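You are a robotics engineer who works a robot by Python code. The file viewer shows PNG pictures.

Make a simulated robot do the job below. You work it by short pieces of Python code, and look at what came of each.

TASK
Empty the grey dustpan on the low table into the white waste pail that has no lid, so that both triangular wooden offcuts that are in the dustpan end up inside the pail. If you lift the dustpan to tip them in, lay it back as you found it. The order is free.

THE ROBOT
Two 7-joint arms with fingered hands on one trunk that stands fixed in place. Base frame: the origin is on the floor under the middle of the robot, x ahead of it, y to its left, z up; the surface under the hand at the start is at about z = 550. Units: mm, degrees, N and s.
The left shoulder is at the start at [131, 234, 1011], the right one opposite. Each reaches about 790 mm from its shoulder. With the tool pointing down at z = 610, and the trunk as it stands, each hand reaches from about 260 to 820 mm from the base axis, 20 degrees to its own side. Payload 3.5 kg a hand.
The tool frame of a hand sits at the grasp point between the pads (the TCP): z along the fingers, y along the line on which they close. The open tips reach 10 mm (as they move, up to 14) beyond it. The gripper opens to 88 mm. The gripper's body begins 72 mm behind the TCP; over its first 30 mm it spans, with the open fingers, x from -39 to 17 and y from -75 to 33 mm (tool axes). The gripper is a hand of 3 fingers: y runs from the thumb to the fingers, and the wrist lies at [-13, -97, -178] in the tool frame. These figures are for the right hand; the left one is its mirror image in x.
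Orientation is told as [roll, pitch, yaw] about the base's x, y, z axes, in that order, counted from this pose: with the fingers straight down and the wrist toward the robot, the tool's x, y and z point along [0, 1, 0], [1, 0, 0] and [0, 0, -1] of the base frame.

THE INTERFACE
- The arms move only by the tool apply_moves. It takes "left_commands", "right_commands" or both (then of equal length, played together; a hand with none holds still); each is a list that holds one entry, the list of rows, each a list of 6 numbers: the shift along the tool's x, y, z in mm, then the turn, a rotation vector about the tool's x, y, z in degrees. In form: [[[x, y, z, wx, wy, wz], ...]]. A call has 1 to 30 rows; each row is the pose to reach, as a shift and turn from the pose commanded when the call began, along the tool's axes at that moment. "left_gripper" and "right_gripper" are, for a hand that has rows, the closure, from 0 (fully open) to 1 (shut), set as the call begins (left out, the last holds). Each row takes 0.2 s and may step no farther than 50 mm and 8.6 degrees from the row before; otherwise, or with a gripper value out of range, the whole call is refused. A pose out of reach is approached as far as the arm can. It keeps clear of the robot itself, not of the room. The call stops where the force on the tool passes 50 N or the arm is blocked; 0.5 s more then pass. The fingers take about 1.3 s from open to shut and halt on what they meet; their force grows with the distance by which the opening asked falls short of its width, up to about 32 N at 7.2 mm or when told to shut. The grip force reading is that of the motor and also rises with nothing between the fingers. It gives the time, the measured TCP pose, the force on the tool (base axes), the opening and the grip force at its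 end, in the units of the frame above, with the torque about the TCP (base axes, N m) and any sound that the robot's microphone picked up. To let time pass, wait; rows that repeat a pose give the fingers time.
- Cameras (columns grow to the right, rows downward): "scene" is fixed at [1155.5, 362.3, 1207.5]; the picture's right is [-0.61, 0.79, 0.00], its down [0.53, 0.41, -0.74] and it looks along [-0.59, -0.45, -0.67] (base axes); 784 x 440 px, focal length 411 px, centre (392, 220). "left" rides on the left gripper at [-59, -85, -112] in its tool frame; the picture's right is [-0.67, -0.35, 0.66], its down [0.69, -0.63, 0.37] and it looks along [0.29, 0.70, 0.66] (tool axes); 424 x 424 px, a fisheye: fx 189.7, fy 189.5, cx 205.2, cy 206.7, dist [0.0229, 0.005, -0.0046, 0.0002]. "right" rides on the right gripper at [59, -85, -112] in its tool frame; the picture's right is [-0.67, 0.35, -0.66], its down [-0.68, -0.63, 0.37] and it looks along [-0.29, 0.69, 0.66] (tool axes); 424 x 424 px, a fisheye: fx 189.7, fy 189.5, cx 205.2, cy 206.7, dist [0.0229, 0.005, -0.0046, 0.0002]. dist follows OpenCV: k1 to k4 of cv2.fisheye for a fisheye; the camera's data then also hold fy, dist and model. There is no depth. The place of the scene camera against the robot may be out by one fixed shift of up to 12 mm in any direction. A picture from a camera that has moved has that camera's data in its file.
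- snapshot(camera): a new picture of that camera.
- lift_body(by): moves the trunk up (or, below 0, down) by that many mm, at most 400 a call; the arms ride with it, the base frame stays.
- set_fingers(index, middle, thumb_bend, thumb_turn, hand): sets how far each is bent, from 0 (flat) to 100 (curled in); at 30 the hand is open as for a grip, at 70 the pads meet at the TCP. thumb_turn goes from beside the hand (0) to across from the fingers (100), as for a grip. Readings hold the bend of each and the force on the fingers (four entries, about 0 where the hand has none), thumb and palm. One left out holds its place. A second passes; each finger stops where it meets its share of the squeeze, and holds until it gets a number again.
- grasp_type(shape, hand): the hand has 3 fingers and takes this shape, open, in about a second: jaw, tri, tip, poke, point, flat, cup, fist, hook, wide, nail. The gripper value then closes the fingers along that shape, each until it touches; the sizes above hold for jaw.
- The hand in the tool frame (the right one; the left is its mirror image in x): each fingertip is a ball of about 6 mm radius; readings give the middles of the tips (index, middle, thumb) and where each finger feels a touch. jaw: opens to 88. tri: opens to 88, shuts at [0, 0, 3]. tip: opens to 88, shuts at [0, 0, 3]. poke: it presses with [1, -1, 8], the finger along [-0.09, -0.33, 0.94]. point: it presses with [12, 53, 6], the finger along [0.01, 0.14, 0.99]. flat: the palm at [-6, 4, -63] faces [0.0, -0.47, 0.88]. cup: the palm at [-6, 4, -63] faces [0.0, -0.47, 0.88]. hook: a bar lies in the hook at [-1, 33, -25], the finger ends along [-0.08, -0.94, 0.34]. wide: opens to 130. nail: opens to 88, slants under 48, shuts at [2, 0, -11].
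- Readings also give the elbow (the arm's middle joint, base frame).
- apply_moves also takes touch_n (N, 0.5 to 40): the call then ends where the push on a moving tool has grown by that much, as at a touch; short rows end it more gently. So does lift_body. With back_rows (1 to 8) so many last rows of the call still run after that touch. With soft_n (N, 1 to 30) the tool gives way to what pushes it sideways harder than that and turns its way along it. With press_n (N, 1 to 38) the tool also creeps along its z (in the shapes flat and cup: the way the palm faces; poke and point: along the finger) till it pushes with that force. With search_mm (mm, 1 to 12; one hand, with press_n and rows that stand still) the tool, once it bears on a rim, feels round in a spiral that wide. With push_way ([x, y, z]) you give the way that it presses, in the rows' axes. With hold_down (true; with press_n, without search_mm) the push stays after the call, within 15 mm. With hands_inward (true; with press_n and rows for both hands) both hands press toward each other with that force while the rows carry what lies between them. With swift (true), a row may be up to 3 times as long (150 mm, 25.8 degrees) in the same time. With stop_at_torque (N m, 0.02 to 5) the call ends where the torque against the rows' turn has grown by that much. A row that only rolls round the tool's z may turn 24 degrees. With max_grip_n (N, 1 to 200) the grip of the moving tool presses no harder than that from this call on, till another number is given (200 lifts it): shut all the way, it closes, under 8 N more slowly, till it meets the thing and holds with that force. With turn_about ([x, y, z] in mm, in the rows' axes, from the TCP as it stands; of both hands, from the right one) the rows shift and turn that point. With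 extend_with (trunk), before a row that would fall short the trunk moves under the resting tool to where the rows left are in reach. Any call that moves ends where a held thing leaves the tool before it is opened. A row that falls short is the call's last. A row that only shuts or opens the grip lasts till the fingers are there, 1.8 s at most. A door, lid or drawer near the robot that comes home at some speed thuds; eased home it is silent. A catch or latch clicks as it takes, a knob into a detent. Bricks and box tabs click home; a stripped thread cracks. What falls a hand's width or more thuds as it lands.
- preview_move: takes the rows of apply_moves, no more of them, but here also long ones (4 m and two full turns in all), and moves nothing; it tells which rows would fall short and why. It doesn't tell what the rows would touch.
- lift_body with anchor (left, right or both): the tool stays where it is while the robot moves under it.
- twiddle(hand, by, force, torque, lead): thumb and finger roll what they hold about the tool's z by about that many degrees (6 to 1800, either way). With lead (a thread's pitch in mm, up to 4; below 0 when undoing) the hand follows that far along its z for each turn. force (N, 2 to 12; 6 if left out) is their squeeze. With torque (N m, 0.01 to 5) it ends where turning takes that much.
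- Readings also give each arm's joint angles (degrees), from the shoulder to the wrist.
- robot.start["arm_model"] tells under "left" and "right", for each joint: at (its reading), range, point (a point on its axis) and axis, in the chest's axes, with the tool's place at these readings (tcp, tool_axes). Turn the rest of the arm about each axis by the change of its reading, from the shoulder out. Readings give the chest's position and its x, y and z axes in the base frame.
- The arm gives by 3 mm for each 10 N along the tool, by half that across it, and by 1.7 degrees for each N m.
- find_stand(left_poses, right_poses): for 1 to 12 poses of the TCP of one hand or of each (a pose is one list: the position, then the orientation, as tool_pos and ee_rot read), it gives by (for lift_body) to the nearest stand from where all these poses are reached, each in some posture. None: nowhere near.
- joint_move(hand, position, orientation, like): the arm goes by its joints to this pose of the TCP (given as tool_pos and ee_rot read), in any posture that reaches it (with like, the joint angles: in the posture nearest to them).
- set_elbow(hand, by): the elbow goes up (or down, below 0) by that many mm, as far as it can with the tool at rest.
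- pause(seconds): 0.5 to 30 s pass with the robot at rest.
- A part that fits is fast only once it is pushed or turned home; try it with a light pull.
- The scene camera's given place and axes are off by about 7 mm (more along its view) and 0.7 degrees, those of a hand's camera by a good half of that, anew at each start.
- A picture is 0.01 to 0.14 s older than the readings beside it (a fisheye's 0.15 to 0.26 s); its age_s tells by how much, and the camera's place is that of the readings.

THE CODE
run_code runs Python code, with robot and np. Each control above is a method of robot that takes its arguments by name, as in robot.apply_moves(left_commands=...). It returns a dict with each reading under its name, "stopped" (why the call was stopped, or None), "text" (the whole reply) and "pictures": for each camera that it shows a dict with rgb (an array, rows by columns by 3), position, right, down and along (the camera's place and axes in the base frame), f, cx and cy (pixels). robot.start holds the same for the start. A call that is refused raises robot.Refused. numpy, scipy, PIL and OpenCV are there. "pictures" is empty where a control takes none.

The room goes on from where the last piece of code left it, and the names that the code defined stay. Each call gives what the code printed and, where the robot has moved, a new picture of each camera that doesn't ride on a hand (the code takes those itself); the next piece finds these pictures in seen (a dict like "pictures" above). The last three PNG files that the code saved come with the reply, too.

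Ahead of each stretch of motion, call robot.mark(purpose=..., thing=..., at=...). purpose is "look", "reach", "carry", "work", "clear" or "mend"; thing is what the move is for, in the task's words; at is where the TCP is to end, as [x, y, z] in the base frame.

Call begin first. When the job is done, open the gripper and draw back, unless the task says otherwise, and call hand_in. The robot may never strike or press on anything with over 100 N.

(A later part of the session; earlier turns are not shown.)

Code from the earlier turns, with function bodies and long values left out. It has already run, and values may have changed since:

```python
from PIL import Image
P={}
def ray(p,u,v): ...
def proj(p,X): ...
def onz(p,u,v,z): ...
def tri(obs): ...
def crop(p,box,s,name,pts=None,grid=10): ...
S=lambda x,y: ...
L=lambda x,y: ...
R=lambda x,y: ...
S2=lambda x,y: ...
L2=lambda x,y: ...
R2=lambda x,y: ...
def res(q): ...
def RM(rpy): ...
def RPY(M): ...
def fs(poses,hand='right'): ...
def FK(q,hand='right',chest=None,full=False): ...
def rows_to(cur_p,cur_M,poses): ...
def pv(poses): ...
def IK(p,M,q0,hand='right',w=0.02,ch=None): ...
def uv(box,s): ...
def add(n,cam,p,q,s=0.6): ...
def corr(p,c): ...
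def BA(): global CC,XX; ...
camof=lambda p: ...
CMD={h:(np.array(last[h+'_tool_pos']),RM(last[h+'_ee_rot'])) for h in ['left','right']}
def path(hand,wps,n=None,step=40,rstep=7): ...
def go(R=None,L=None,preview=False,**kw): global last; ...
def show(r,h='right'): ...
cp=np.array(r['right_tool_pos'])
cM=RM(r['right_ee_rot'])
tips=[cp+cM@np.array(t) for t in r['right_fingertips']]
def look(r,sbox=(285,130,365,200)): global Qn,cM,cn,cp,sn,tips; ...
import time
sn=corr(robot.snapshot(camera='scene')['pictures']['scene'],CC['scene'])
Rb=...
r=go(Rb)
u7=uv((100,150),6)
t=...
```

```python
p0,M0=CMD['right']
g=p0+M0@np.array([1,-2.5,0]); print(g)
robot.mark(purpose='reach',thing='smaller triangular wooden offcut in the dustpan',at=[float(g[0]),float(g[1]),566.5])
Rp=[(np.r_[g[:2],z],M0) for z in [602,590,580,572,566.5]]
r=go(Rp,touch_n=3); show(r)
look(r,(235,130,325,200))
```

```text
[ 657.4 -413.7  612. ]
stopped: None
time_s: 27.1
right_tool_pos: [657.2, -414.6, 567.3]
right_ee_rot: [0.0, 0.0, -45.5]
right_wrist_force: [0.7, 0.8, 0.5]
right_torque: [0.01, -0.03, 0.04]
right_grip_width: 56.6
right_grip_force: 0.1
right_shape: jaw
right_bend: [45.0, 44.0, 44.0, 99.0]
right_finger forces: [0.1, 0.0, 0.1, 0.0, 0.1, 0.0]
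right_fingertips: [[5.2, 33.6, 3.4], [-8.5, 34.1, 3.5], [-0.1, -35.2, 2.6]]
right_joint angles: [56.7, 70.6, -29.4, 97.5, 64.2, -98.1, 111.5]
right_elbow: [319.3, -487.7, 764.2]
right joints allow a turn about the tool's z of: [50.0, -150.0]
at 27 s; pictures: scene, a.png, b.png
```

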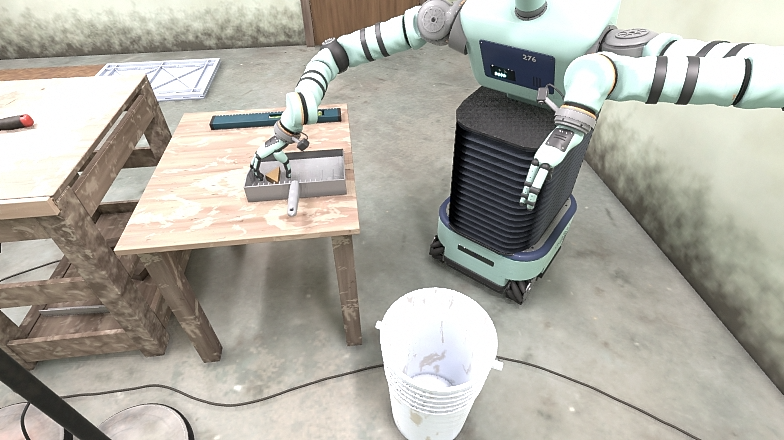

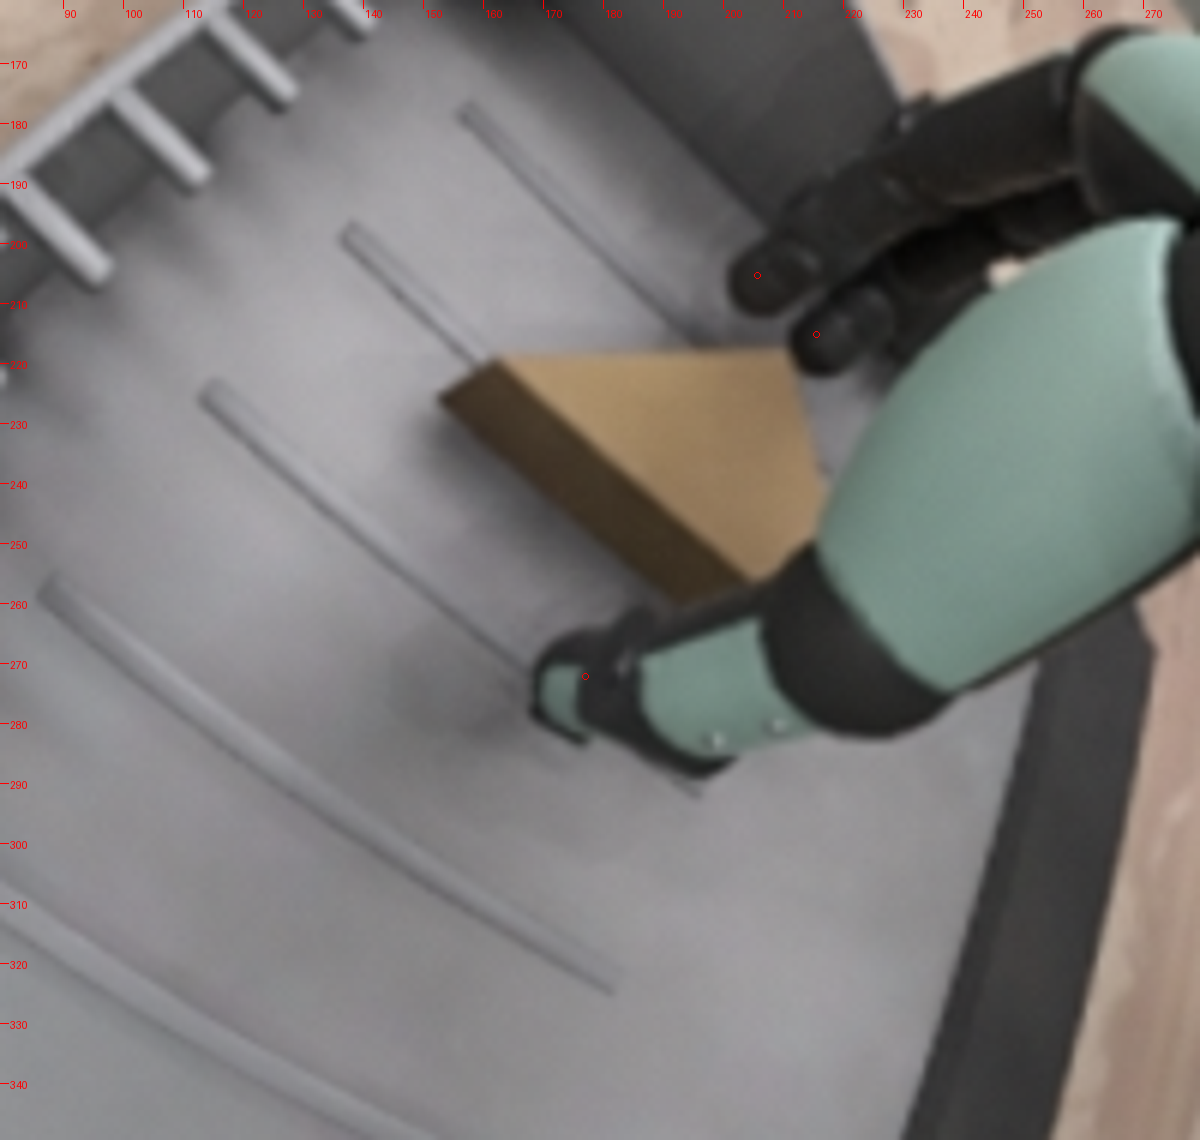

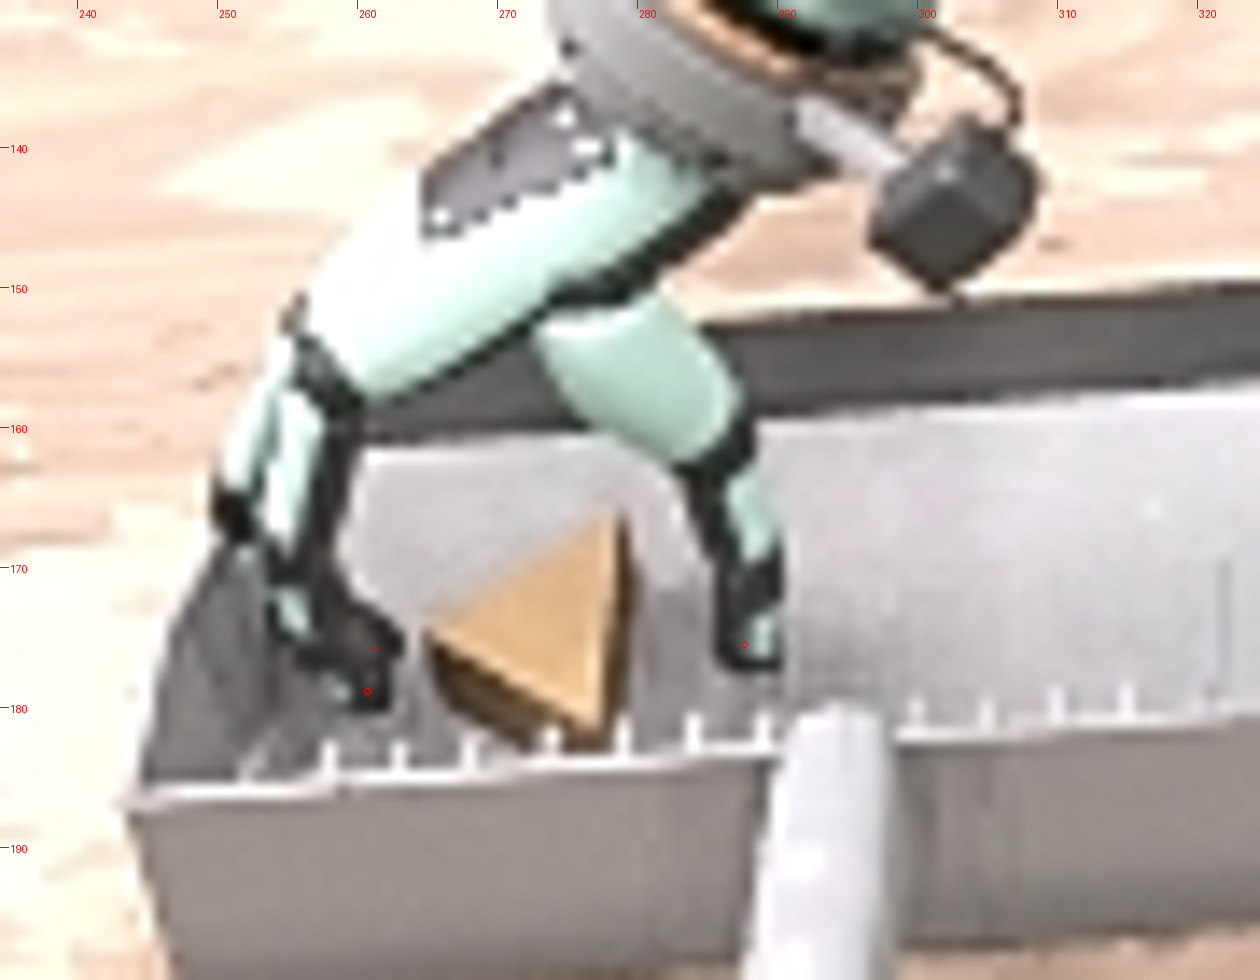

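```python
robot.mark(purpose='reach',thing='smaller triangular wooden offcut in the dustpan',at=[float(g[0]),float(g[1]),566.5])
r=go([CMD['right']],right_gripper=1.0,max_grip_n=14); show(r)
look(r,(235,130,325,200))
```

```text
stopped: None
time_s: 29.2
right_tool_pos: [657.2, -414.4, 567.7]
right_ee_rot: [0.0, 0.0, -45.5]
right_wrist_force: [0.3, -0.2, 0.4]
right_mean force: [-0.2, -0.05, 0.37]
right_torque: [0.0, -0.01, -0.01]
right_grip_width: 23.7
right_grip_force: 13.9
right_shape: jaw
right_bend: [62.0, 60.0, 57.0, 100.0]
right_finger forces: [7.8, 6.7, 0.0, 0.0, 12.9, 0.0]
right_fingertips: [[5.5, 14.4, 2.7], [-9.6, 16.7, 3.2], [-0.4, -19.9, 2.4]]
right_touch: [[2.5, 13.2, 3.2], [-7.4, 14.7, 2.0], [-0.2, -16.0, 2.2]]
right_joint angles: [56.7, 70.6, -29.3, 97.6, 64.2, -98.1, 111.5]
right_elbow: [322.6, -485.8, 764.1]
right joints allow a turn about the tool's z of: [50.0, -150.0]
at 29 s; pictures: scene, a.png, b.png
```

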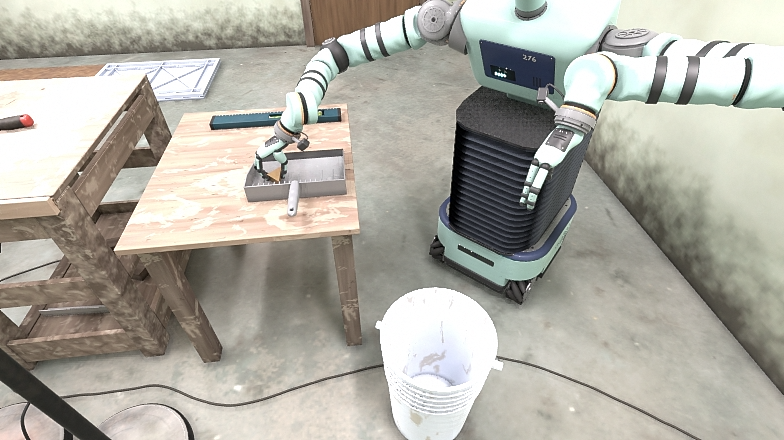

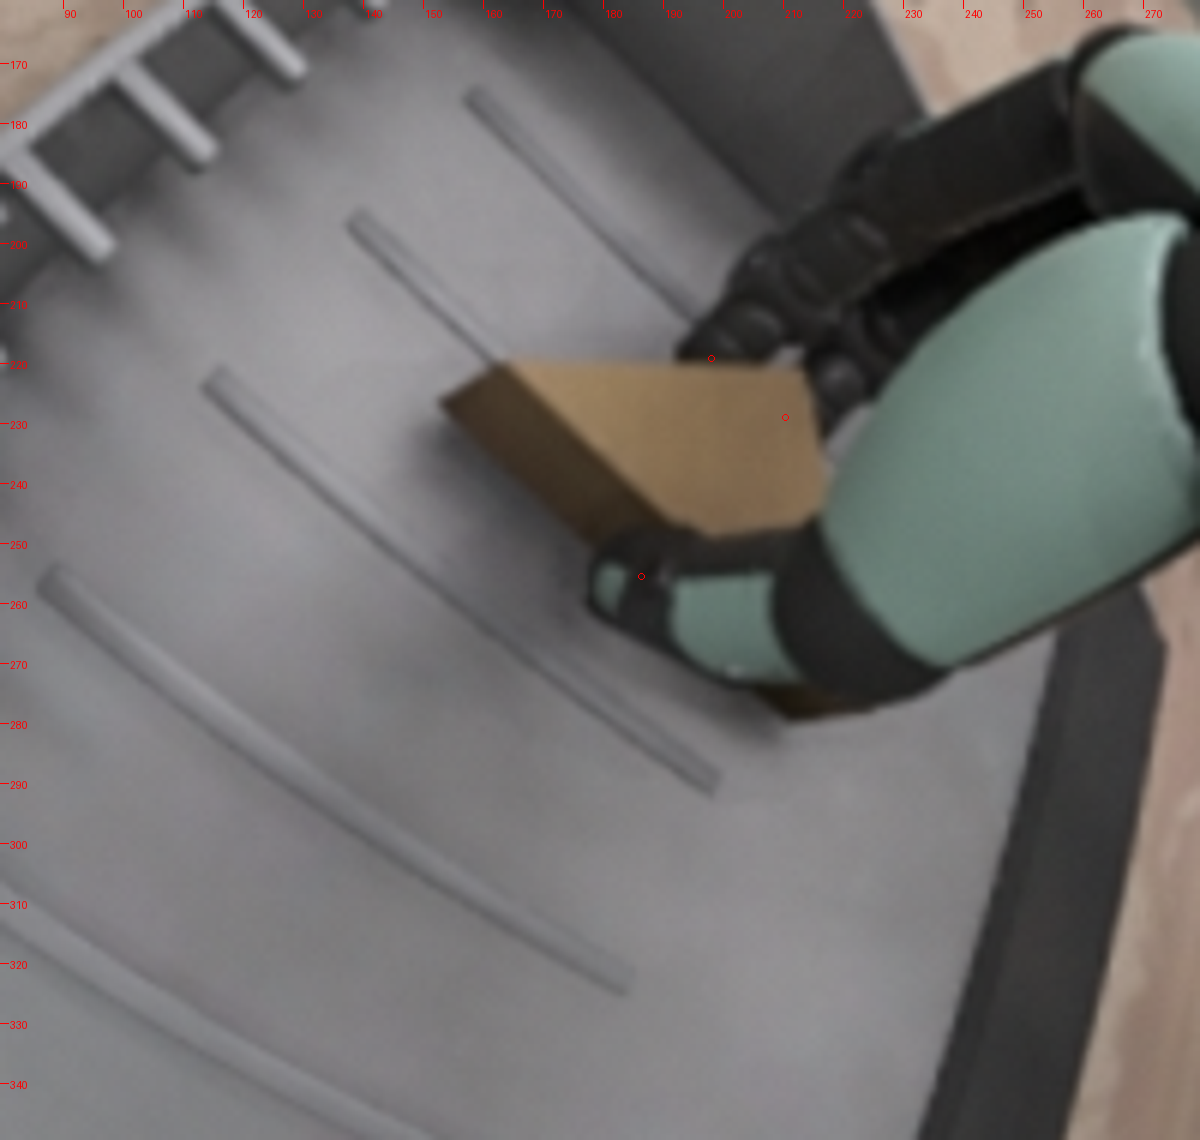

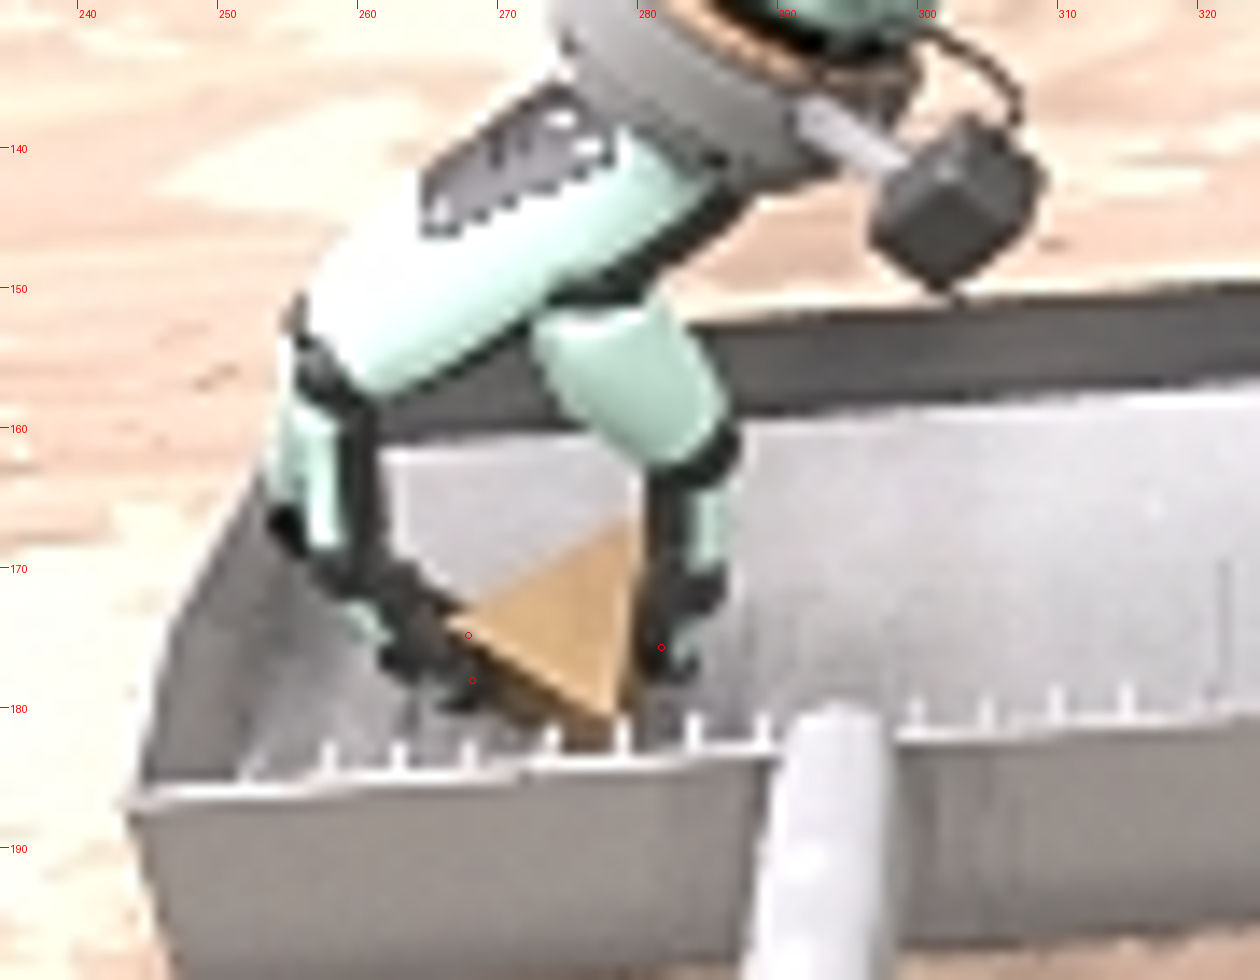

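```python
Rc=path('right',[[655,-412,612,0,0,-45.5],[650,-375,658,0,0,-41],[642,-240,670,0,-5,-22],[650,-80,646,0,-10,3],[672,60,555,0,-15,20],[680,114,460,0,-15,25],[682,120,385,0,-15,25]],step=37)
t=go(Rc,preview=True); print(len(Rc),t)
assert t.startswith('every row')
robot.mark(purpose='carry',thing='smaller triangular wooden offcut, into the white waste pail',at=[682,120,385])
r=go(Rc); show(r)
Image.fromarray(robot.snapshot(camera='right')['pictures']['right']['rgb']).resize((848,848),Image.LANCZOS).save('a.png')
```

```text
23 every row is in reach
right fingertips at the last pose, as now bent (base frame): [[693.0, 132.0, 386.0], [702.0, 118.0, 387.0], [665.0, 112.0, 378.0]]
stopped: None
time_s: 34.8
right_tool_pos: [683.2, 120.9, 385.2]
right_ee_rot: [0.0, -15.0, 25.0]
right_wrist_force: [0.3, -0.1, -1.3]
right_torque: [-0.01, 0.0, -0.02]
right_grip_width: 22.7
right_grip_force: 14.0
right_shape: jaw
right_bend: [63.0, 60.0, 57.0, 100.0]
right_finger forces: [11.5, 9.7, 0.0, 0.0, 13.1, 0.0]
right_fingertips: [[5.4, 13.4, 2.6], [-9.6, 16.7, 3.2], [1.8, -20.2, 2.0]]
right_touch: [[3.0, 12.3, 3.2], [-7.9, 15.0, 4.1], [0.0, -16.2, 2.2]]
right_joint angles: [83.2, 2.8, -72.4, 36.8, 6.2, -33.6, 84.2]
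right_elbow: [398.7, -145.9, 677.4]
right joints allow a turn about the tool's z of: [20.0, -30.0]
at 35 s; pictures: scene, a.png
```

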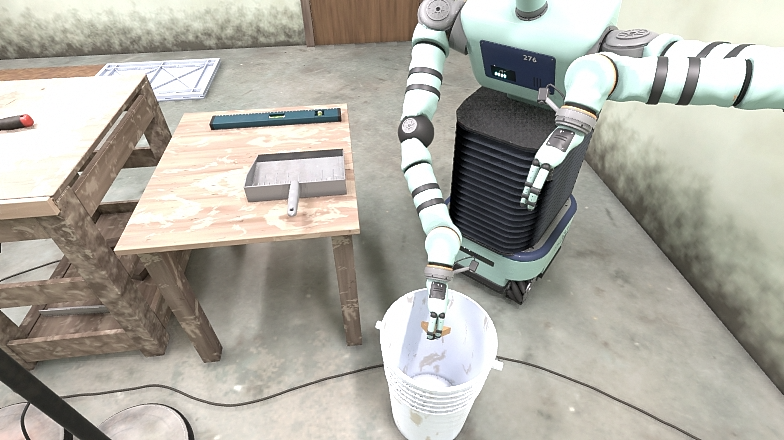

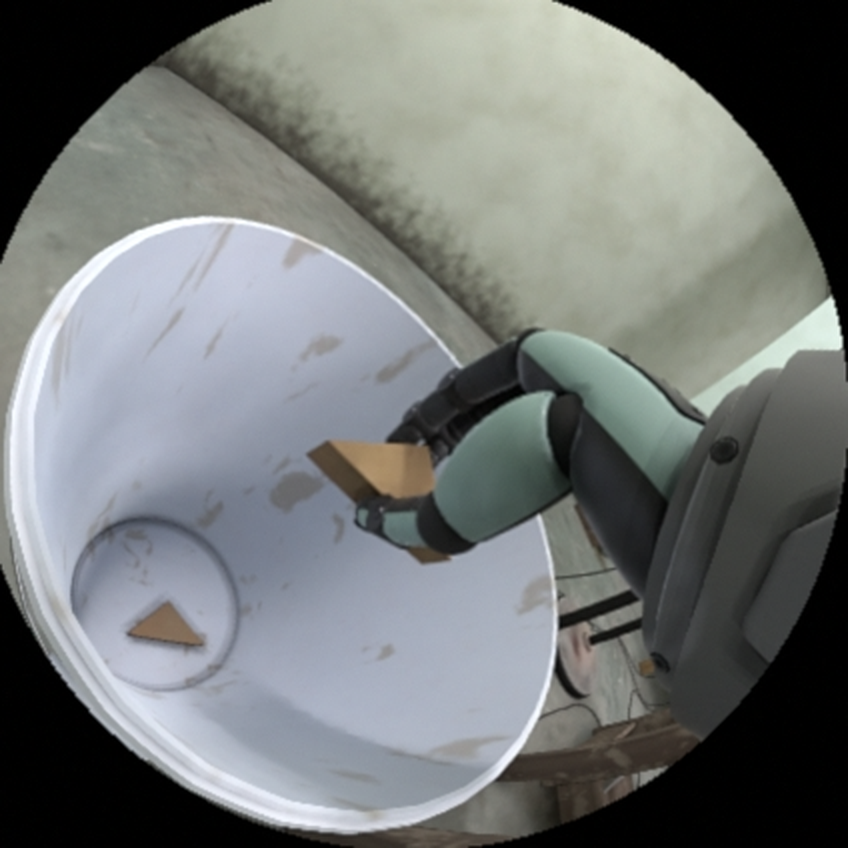

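```python
robot.mark(purpose='clear',thing='smaller triangular wooden offcut, into the white waste pail',at=[682,120,385])
r=go([CMD['right']],right_gripper=0.0); show(r)
Image.fromarray(robot.snapshot(camera='right')['pictures']['right']['rgb']).resize((848,848),Image.LANCZOS).save('a.png')
```

```text
stopped: None
time_s: 40.0
right_tool_pos: [683.3, 120.7, 385.2]
right_ee_rot: [0.0, -15.0, 25.0]
right_wrist_force: [0.3, -0.7, -0.5]
right_mean force: [-0.01, 0.0, 0.03]
right_torque: [0.02, 0.0, 0.01]
right_grip_width: 82.5
right_grip_force: 0.1
right_shape: jaw
right_bend: [30.0, 30.0, 35.0, 97.0]
right_finger forces: [0.1, 0.0, 0.0, 0.0, 0.1, 0.0]
right_fingertips: [[5.0, 49.1, 1.9], [-10.3, 49.9, 3.6], [-0.1, -49.8, 1.1]]
right_joint angles: [83.2, 2.8, -72.4, 36.8, 6.2, -33.7, 84.2]
right_elbow: [398.7, -145.9, 677.4]
right joints allow a turn about the tool's z of: [20.0, -30.0]
heard: thud
at 40 s; pictures: scene, a.png
```

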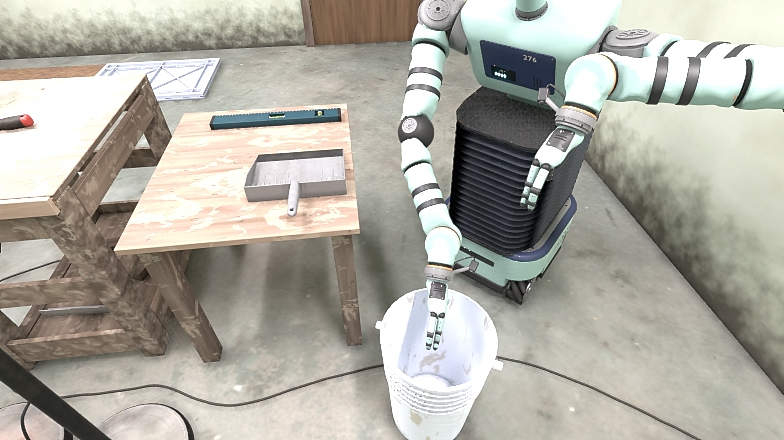

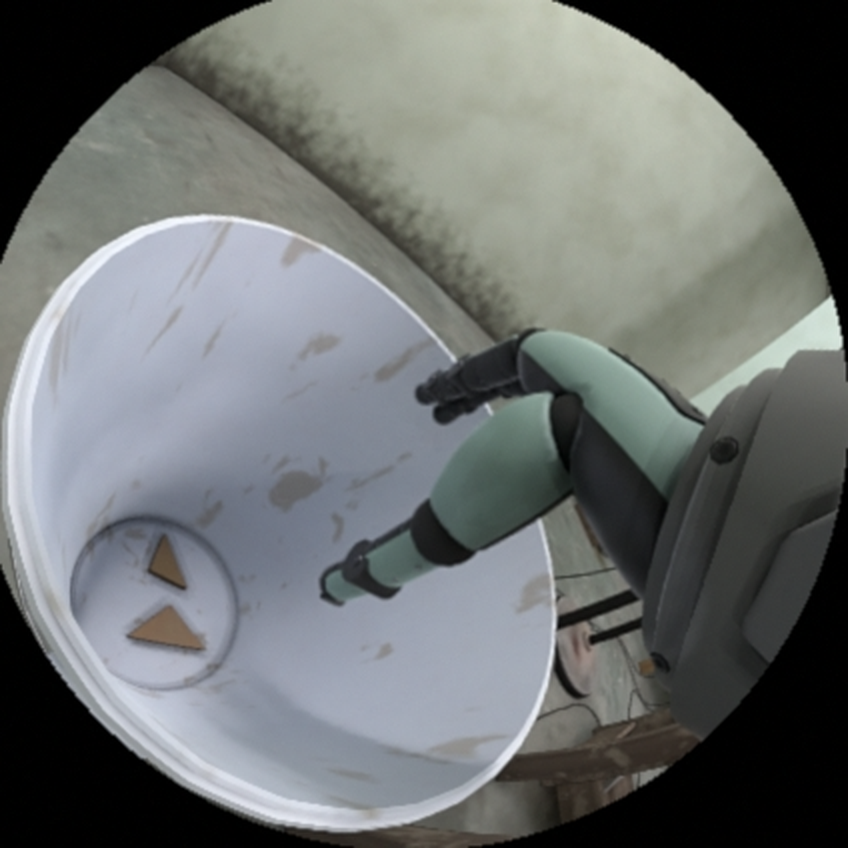

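```python
Rb=path('right',[[676,110,460,0,-15,25],[650,50,560,0,-15,20],[615,-30,640,0,-12,12]],step=40)
t=go(Rb,preview=True); print(len(Rb),t)
assert t.startswith('every row')
robot.mark(purpose='clear',thing='white waste pail',at=[615,-30,640])
r=go(Rb); show(r)
E={c:robot.snapshot(camera=c)['pictures'][c] for c in ['scene','left','right']}
Image.fromarray(np.vstack([P['scene']['rgb'],E['scene']['rgb']])).resize((1176,1320),Image.LANCZOS).save('a.png')
Image.fromarray(np.hstack([E['left']['rgb'],E['right']['rgb']])).resize((1696,848),Image.LANCZOS).save('b.png')
```

```text
10 every row is in reach
right fingertips at the last pose, as now bent (base frame): [[661.0, -15.0, 648.0], [666.0, -29.0, 646.0], [567.0, -40.0, 629.0]]
stopped: None
time_s: 43.2
right_tool_pos: [616.0, -29.7, 640.2]
right_ee_rot: [-0.1, -12.0, 12.3]
right_wrist_force: [-0.6, -0.6, 1.1]
right_torque: [-0.01, -0.01, 0.01]
right_grip_width: 82.5
right_grip_force: 0.0
right_shape: jaw
right_bend: [30.0, 30.0, 35.0, 97.0]
right_finger forces: [0.0, 0.1, 0.0, 0.0, 0.0, 0.1]
right_fingertips: [[5.0, 49.1, 1.9], [-10.3, 49.9, 3.6], [-0.1, -49.8, 1.1]]
right_joint angles: [79.0, 40.2, -49.1, 118.5, 53.2, -107.4, 97.5]
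right_elbow: [422.0, -336.1, 717.8]
right joints allow a turn about the tool's z of: [70.0, -300.0]
at 43 s; pictures: scene, a.png, b.png
```

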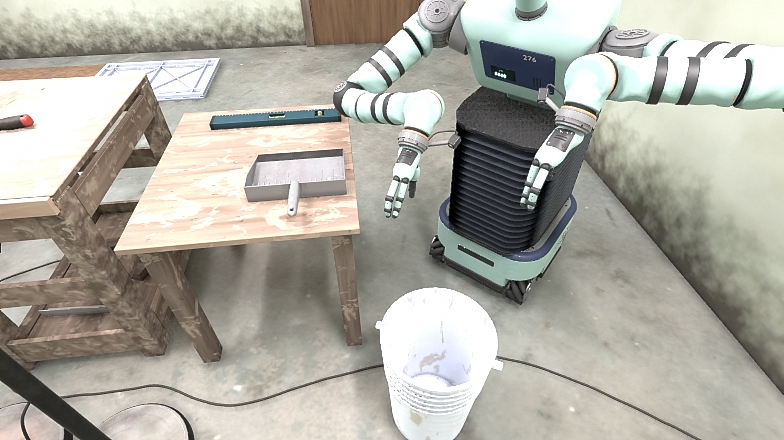

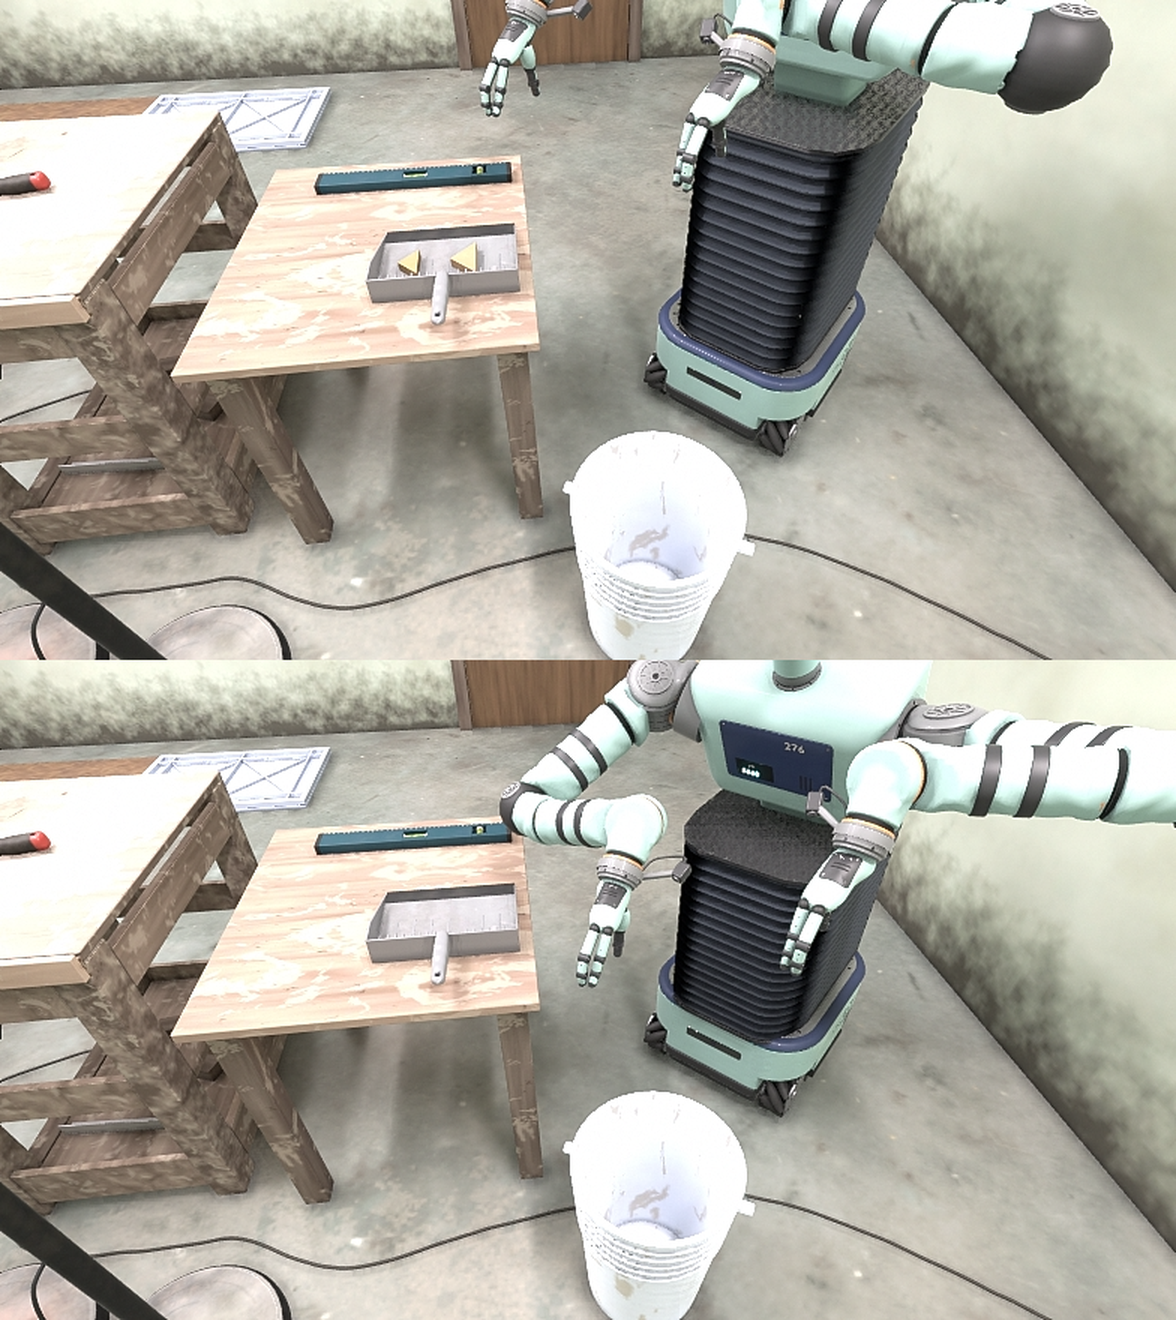

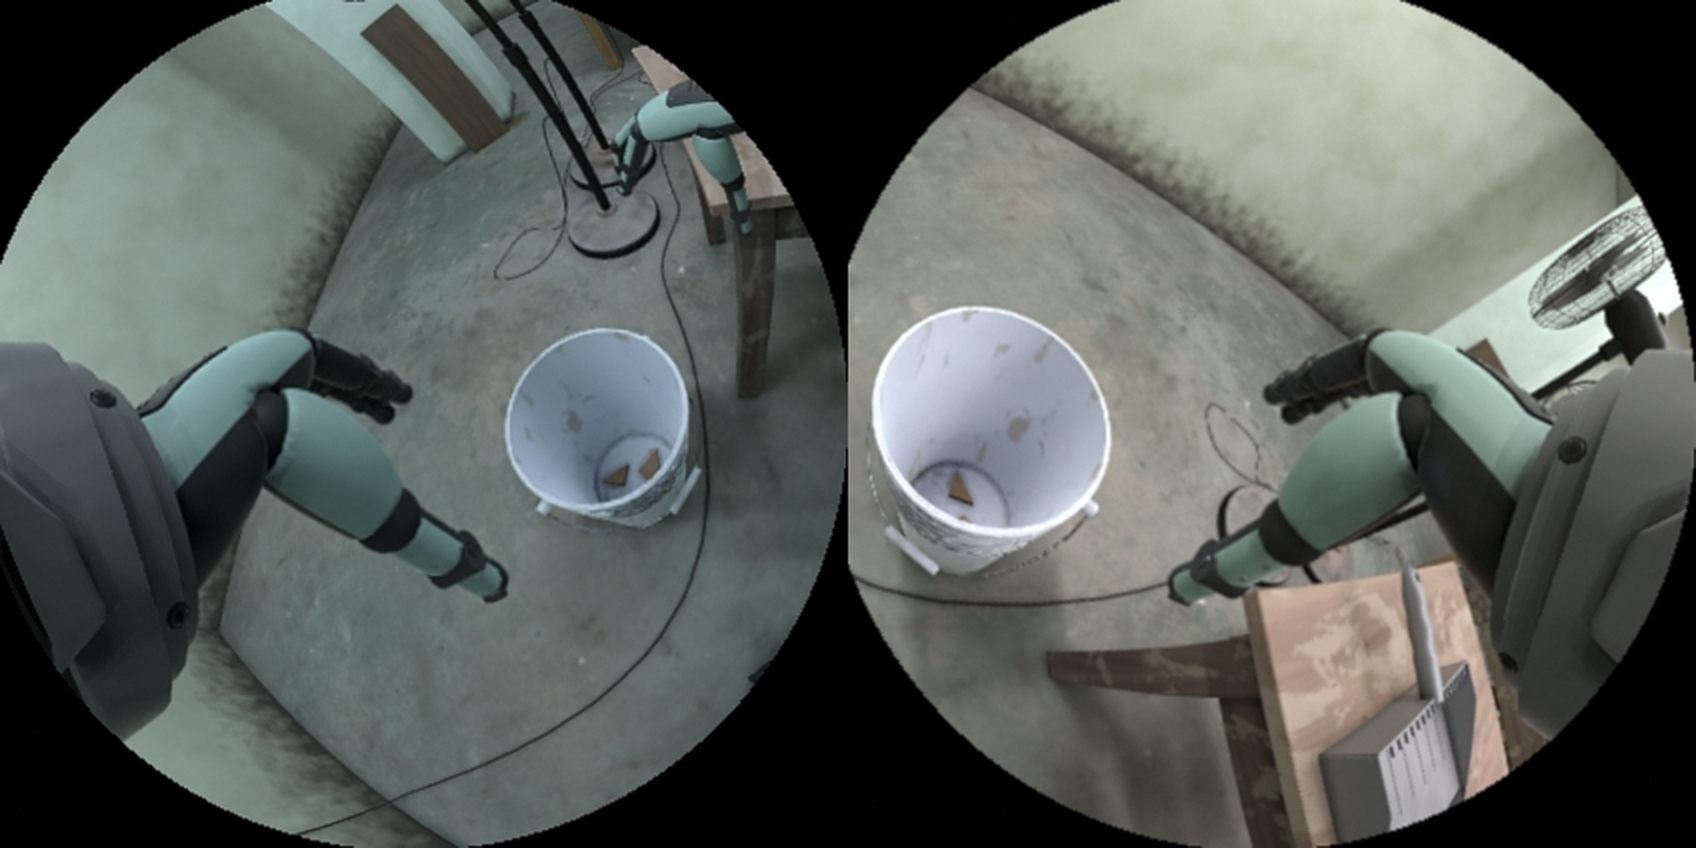

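Request:
hand_in()

```text
Handed in.
```

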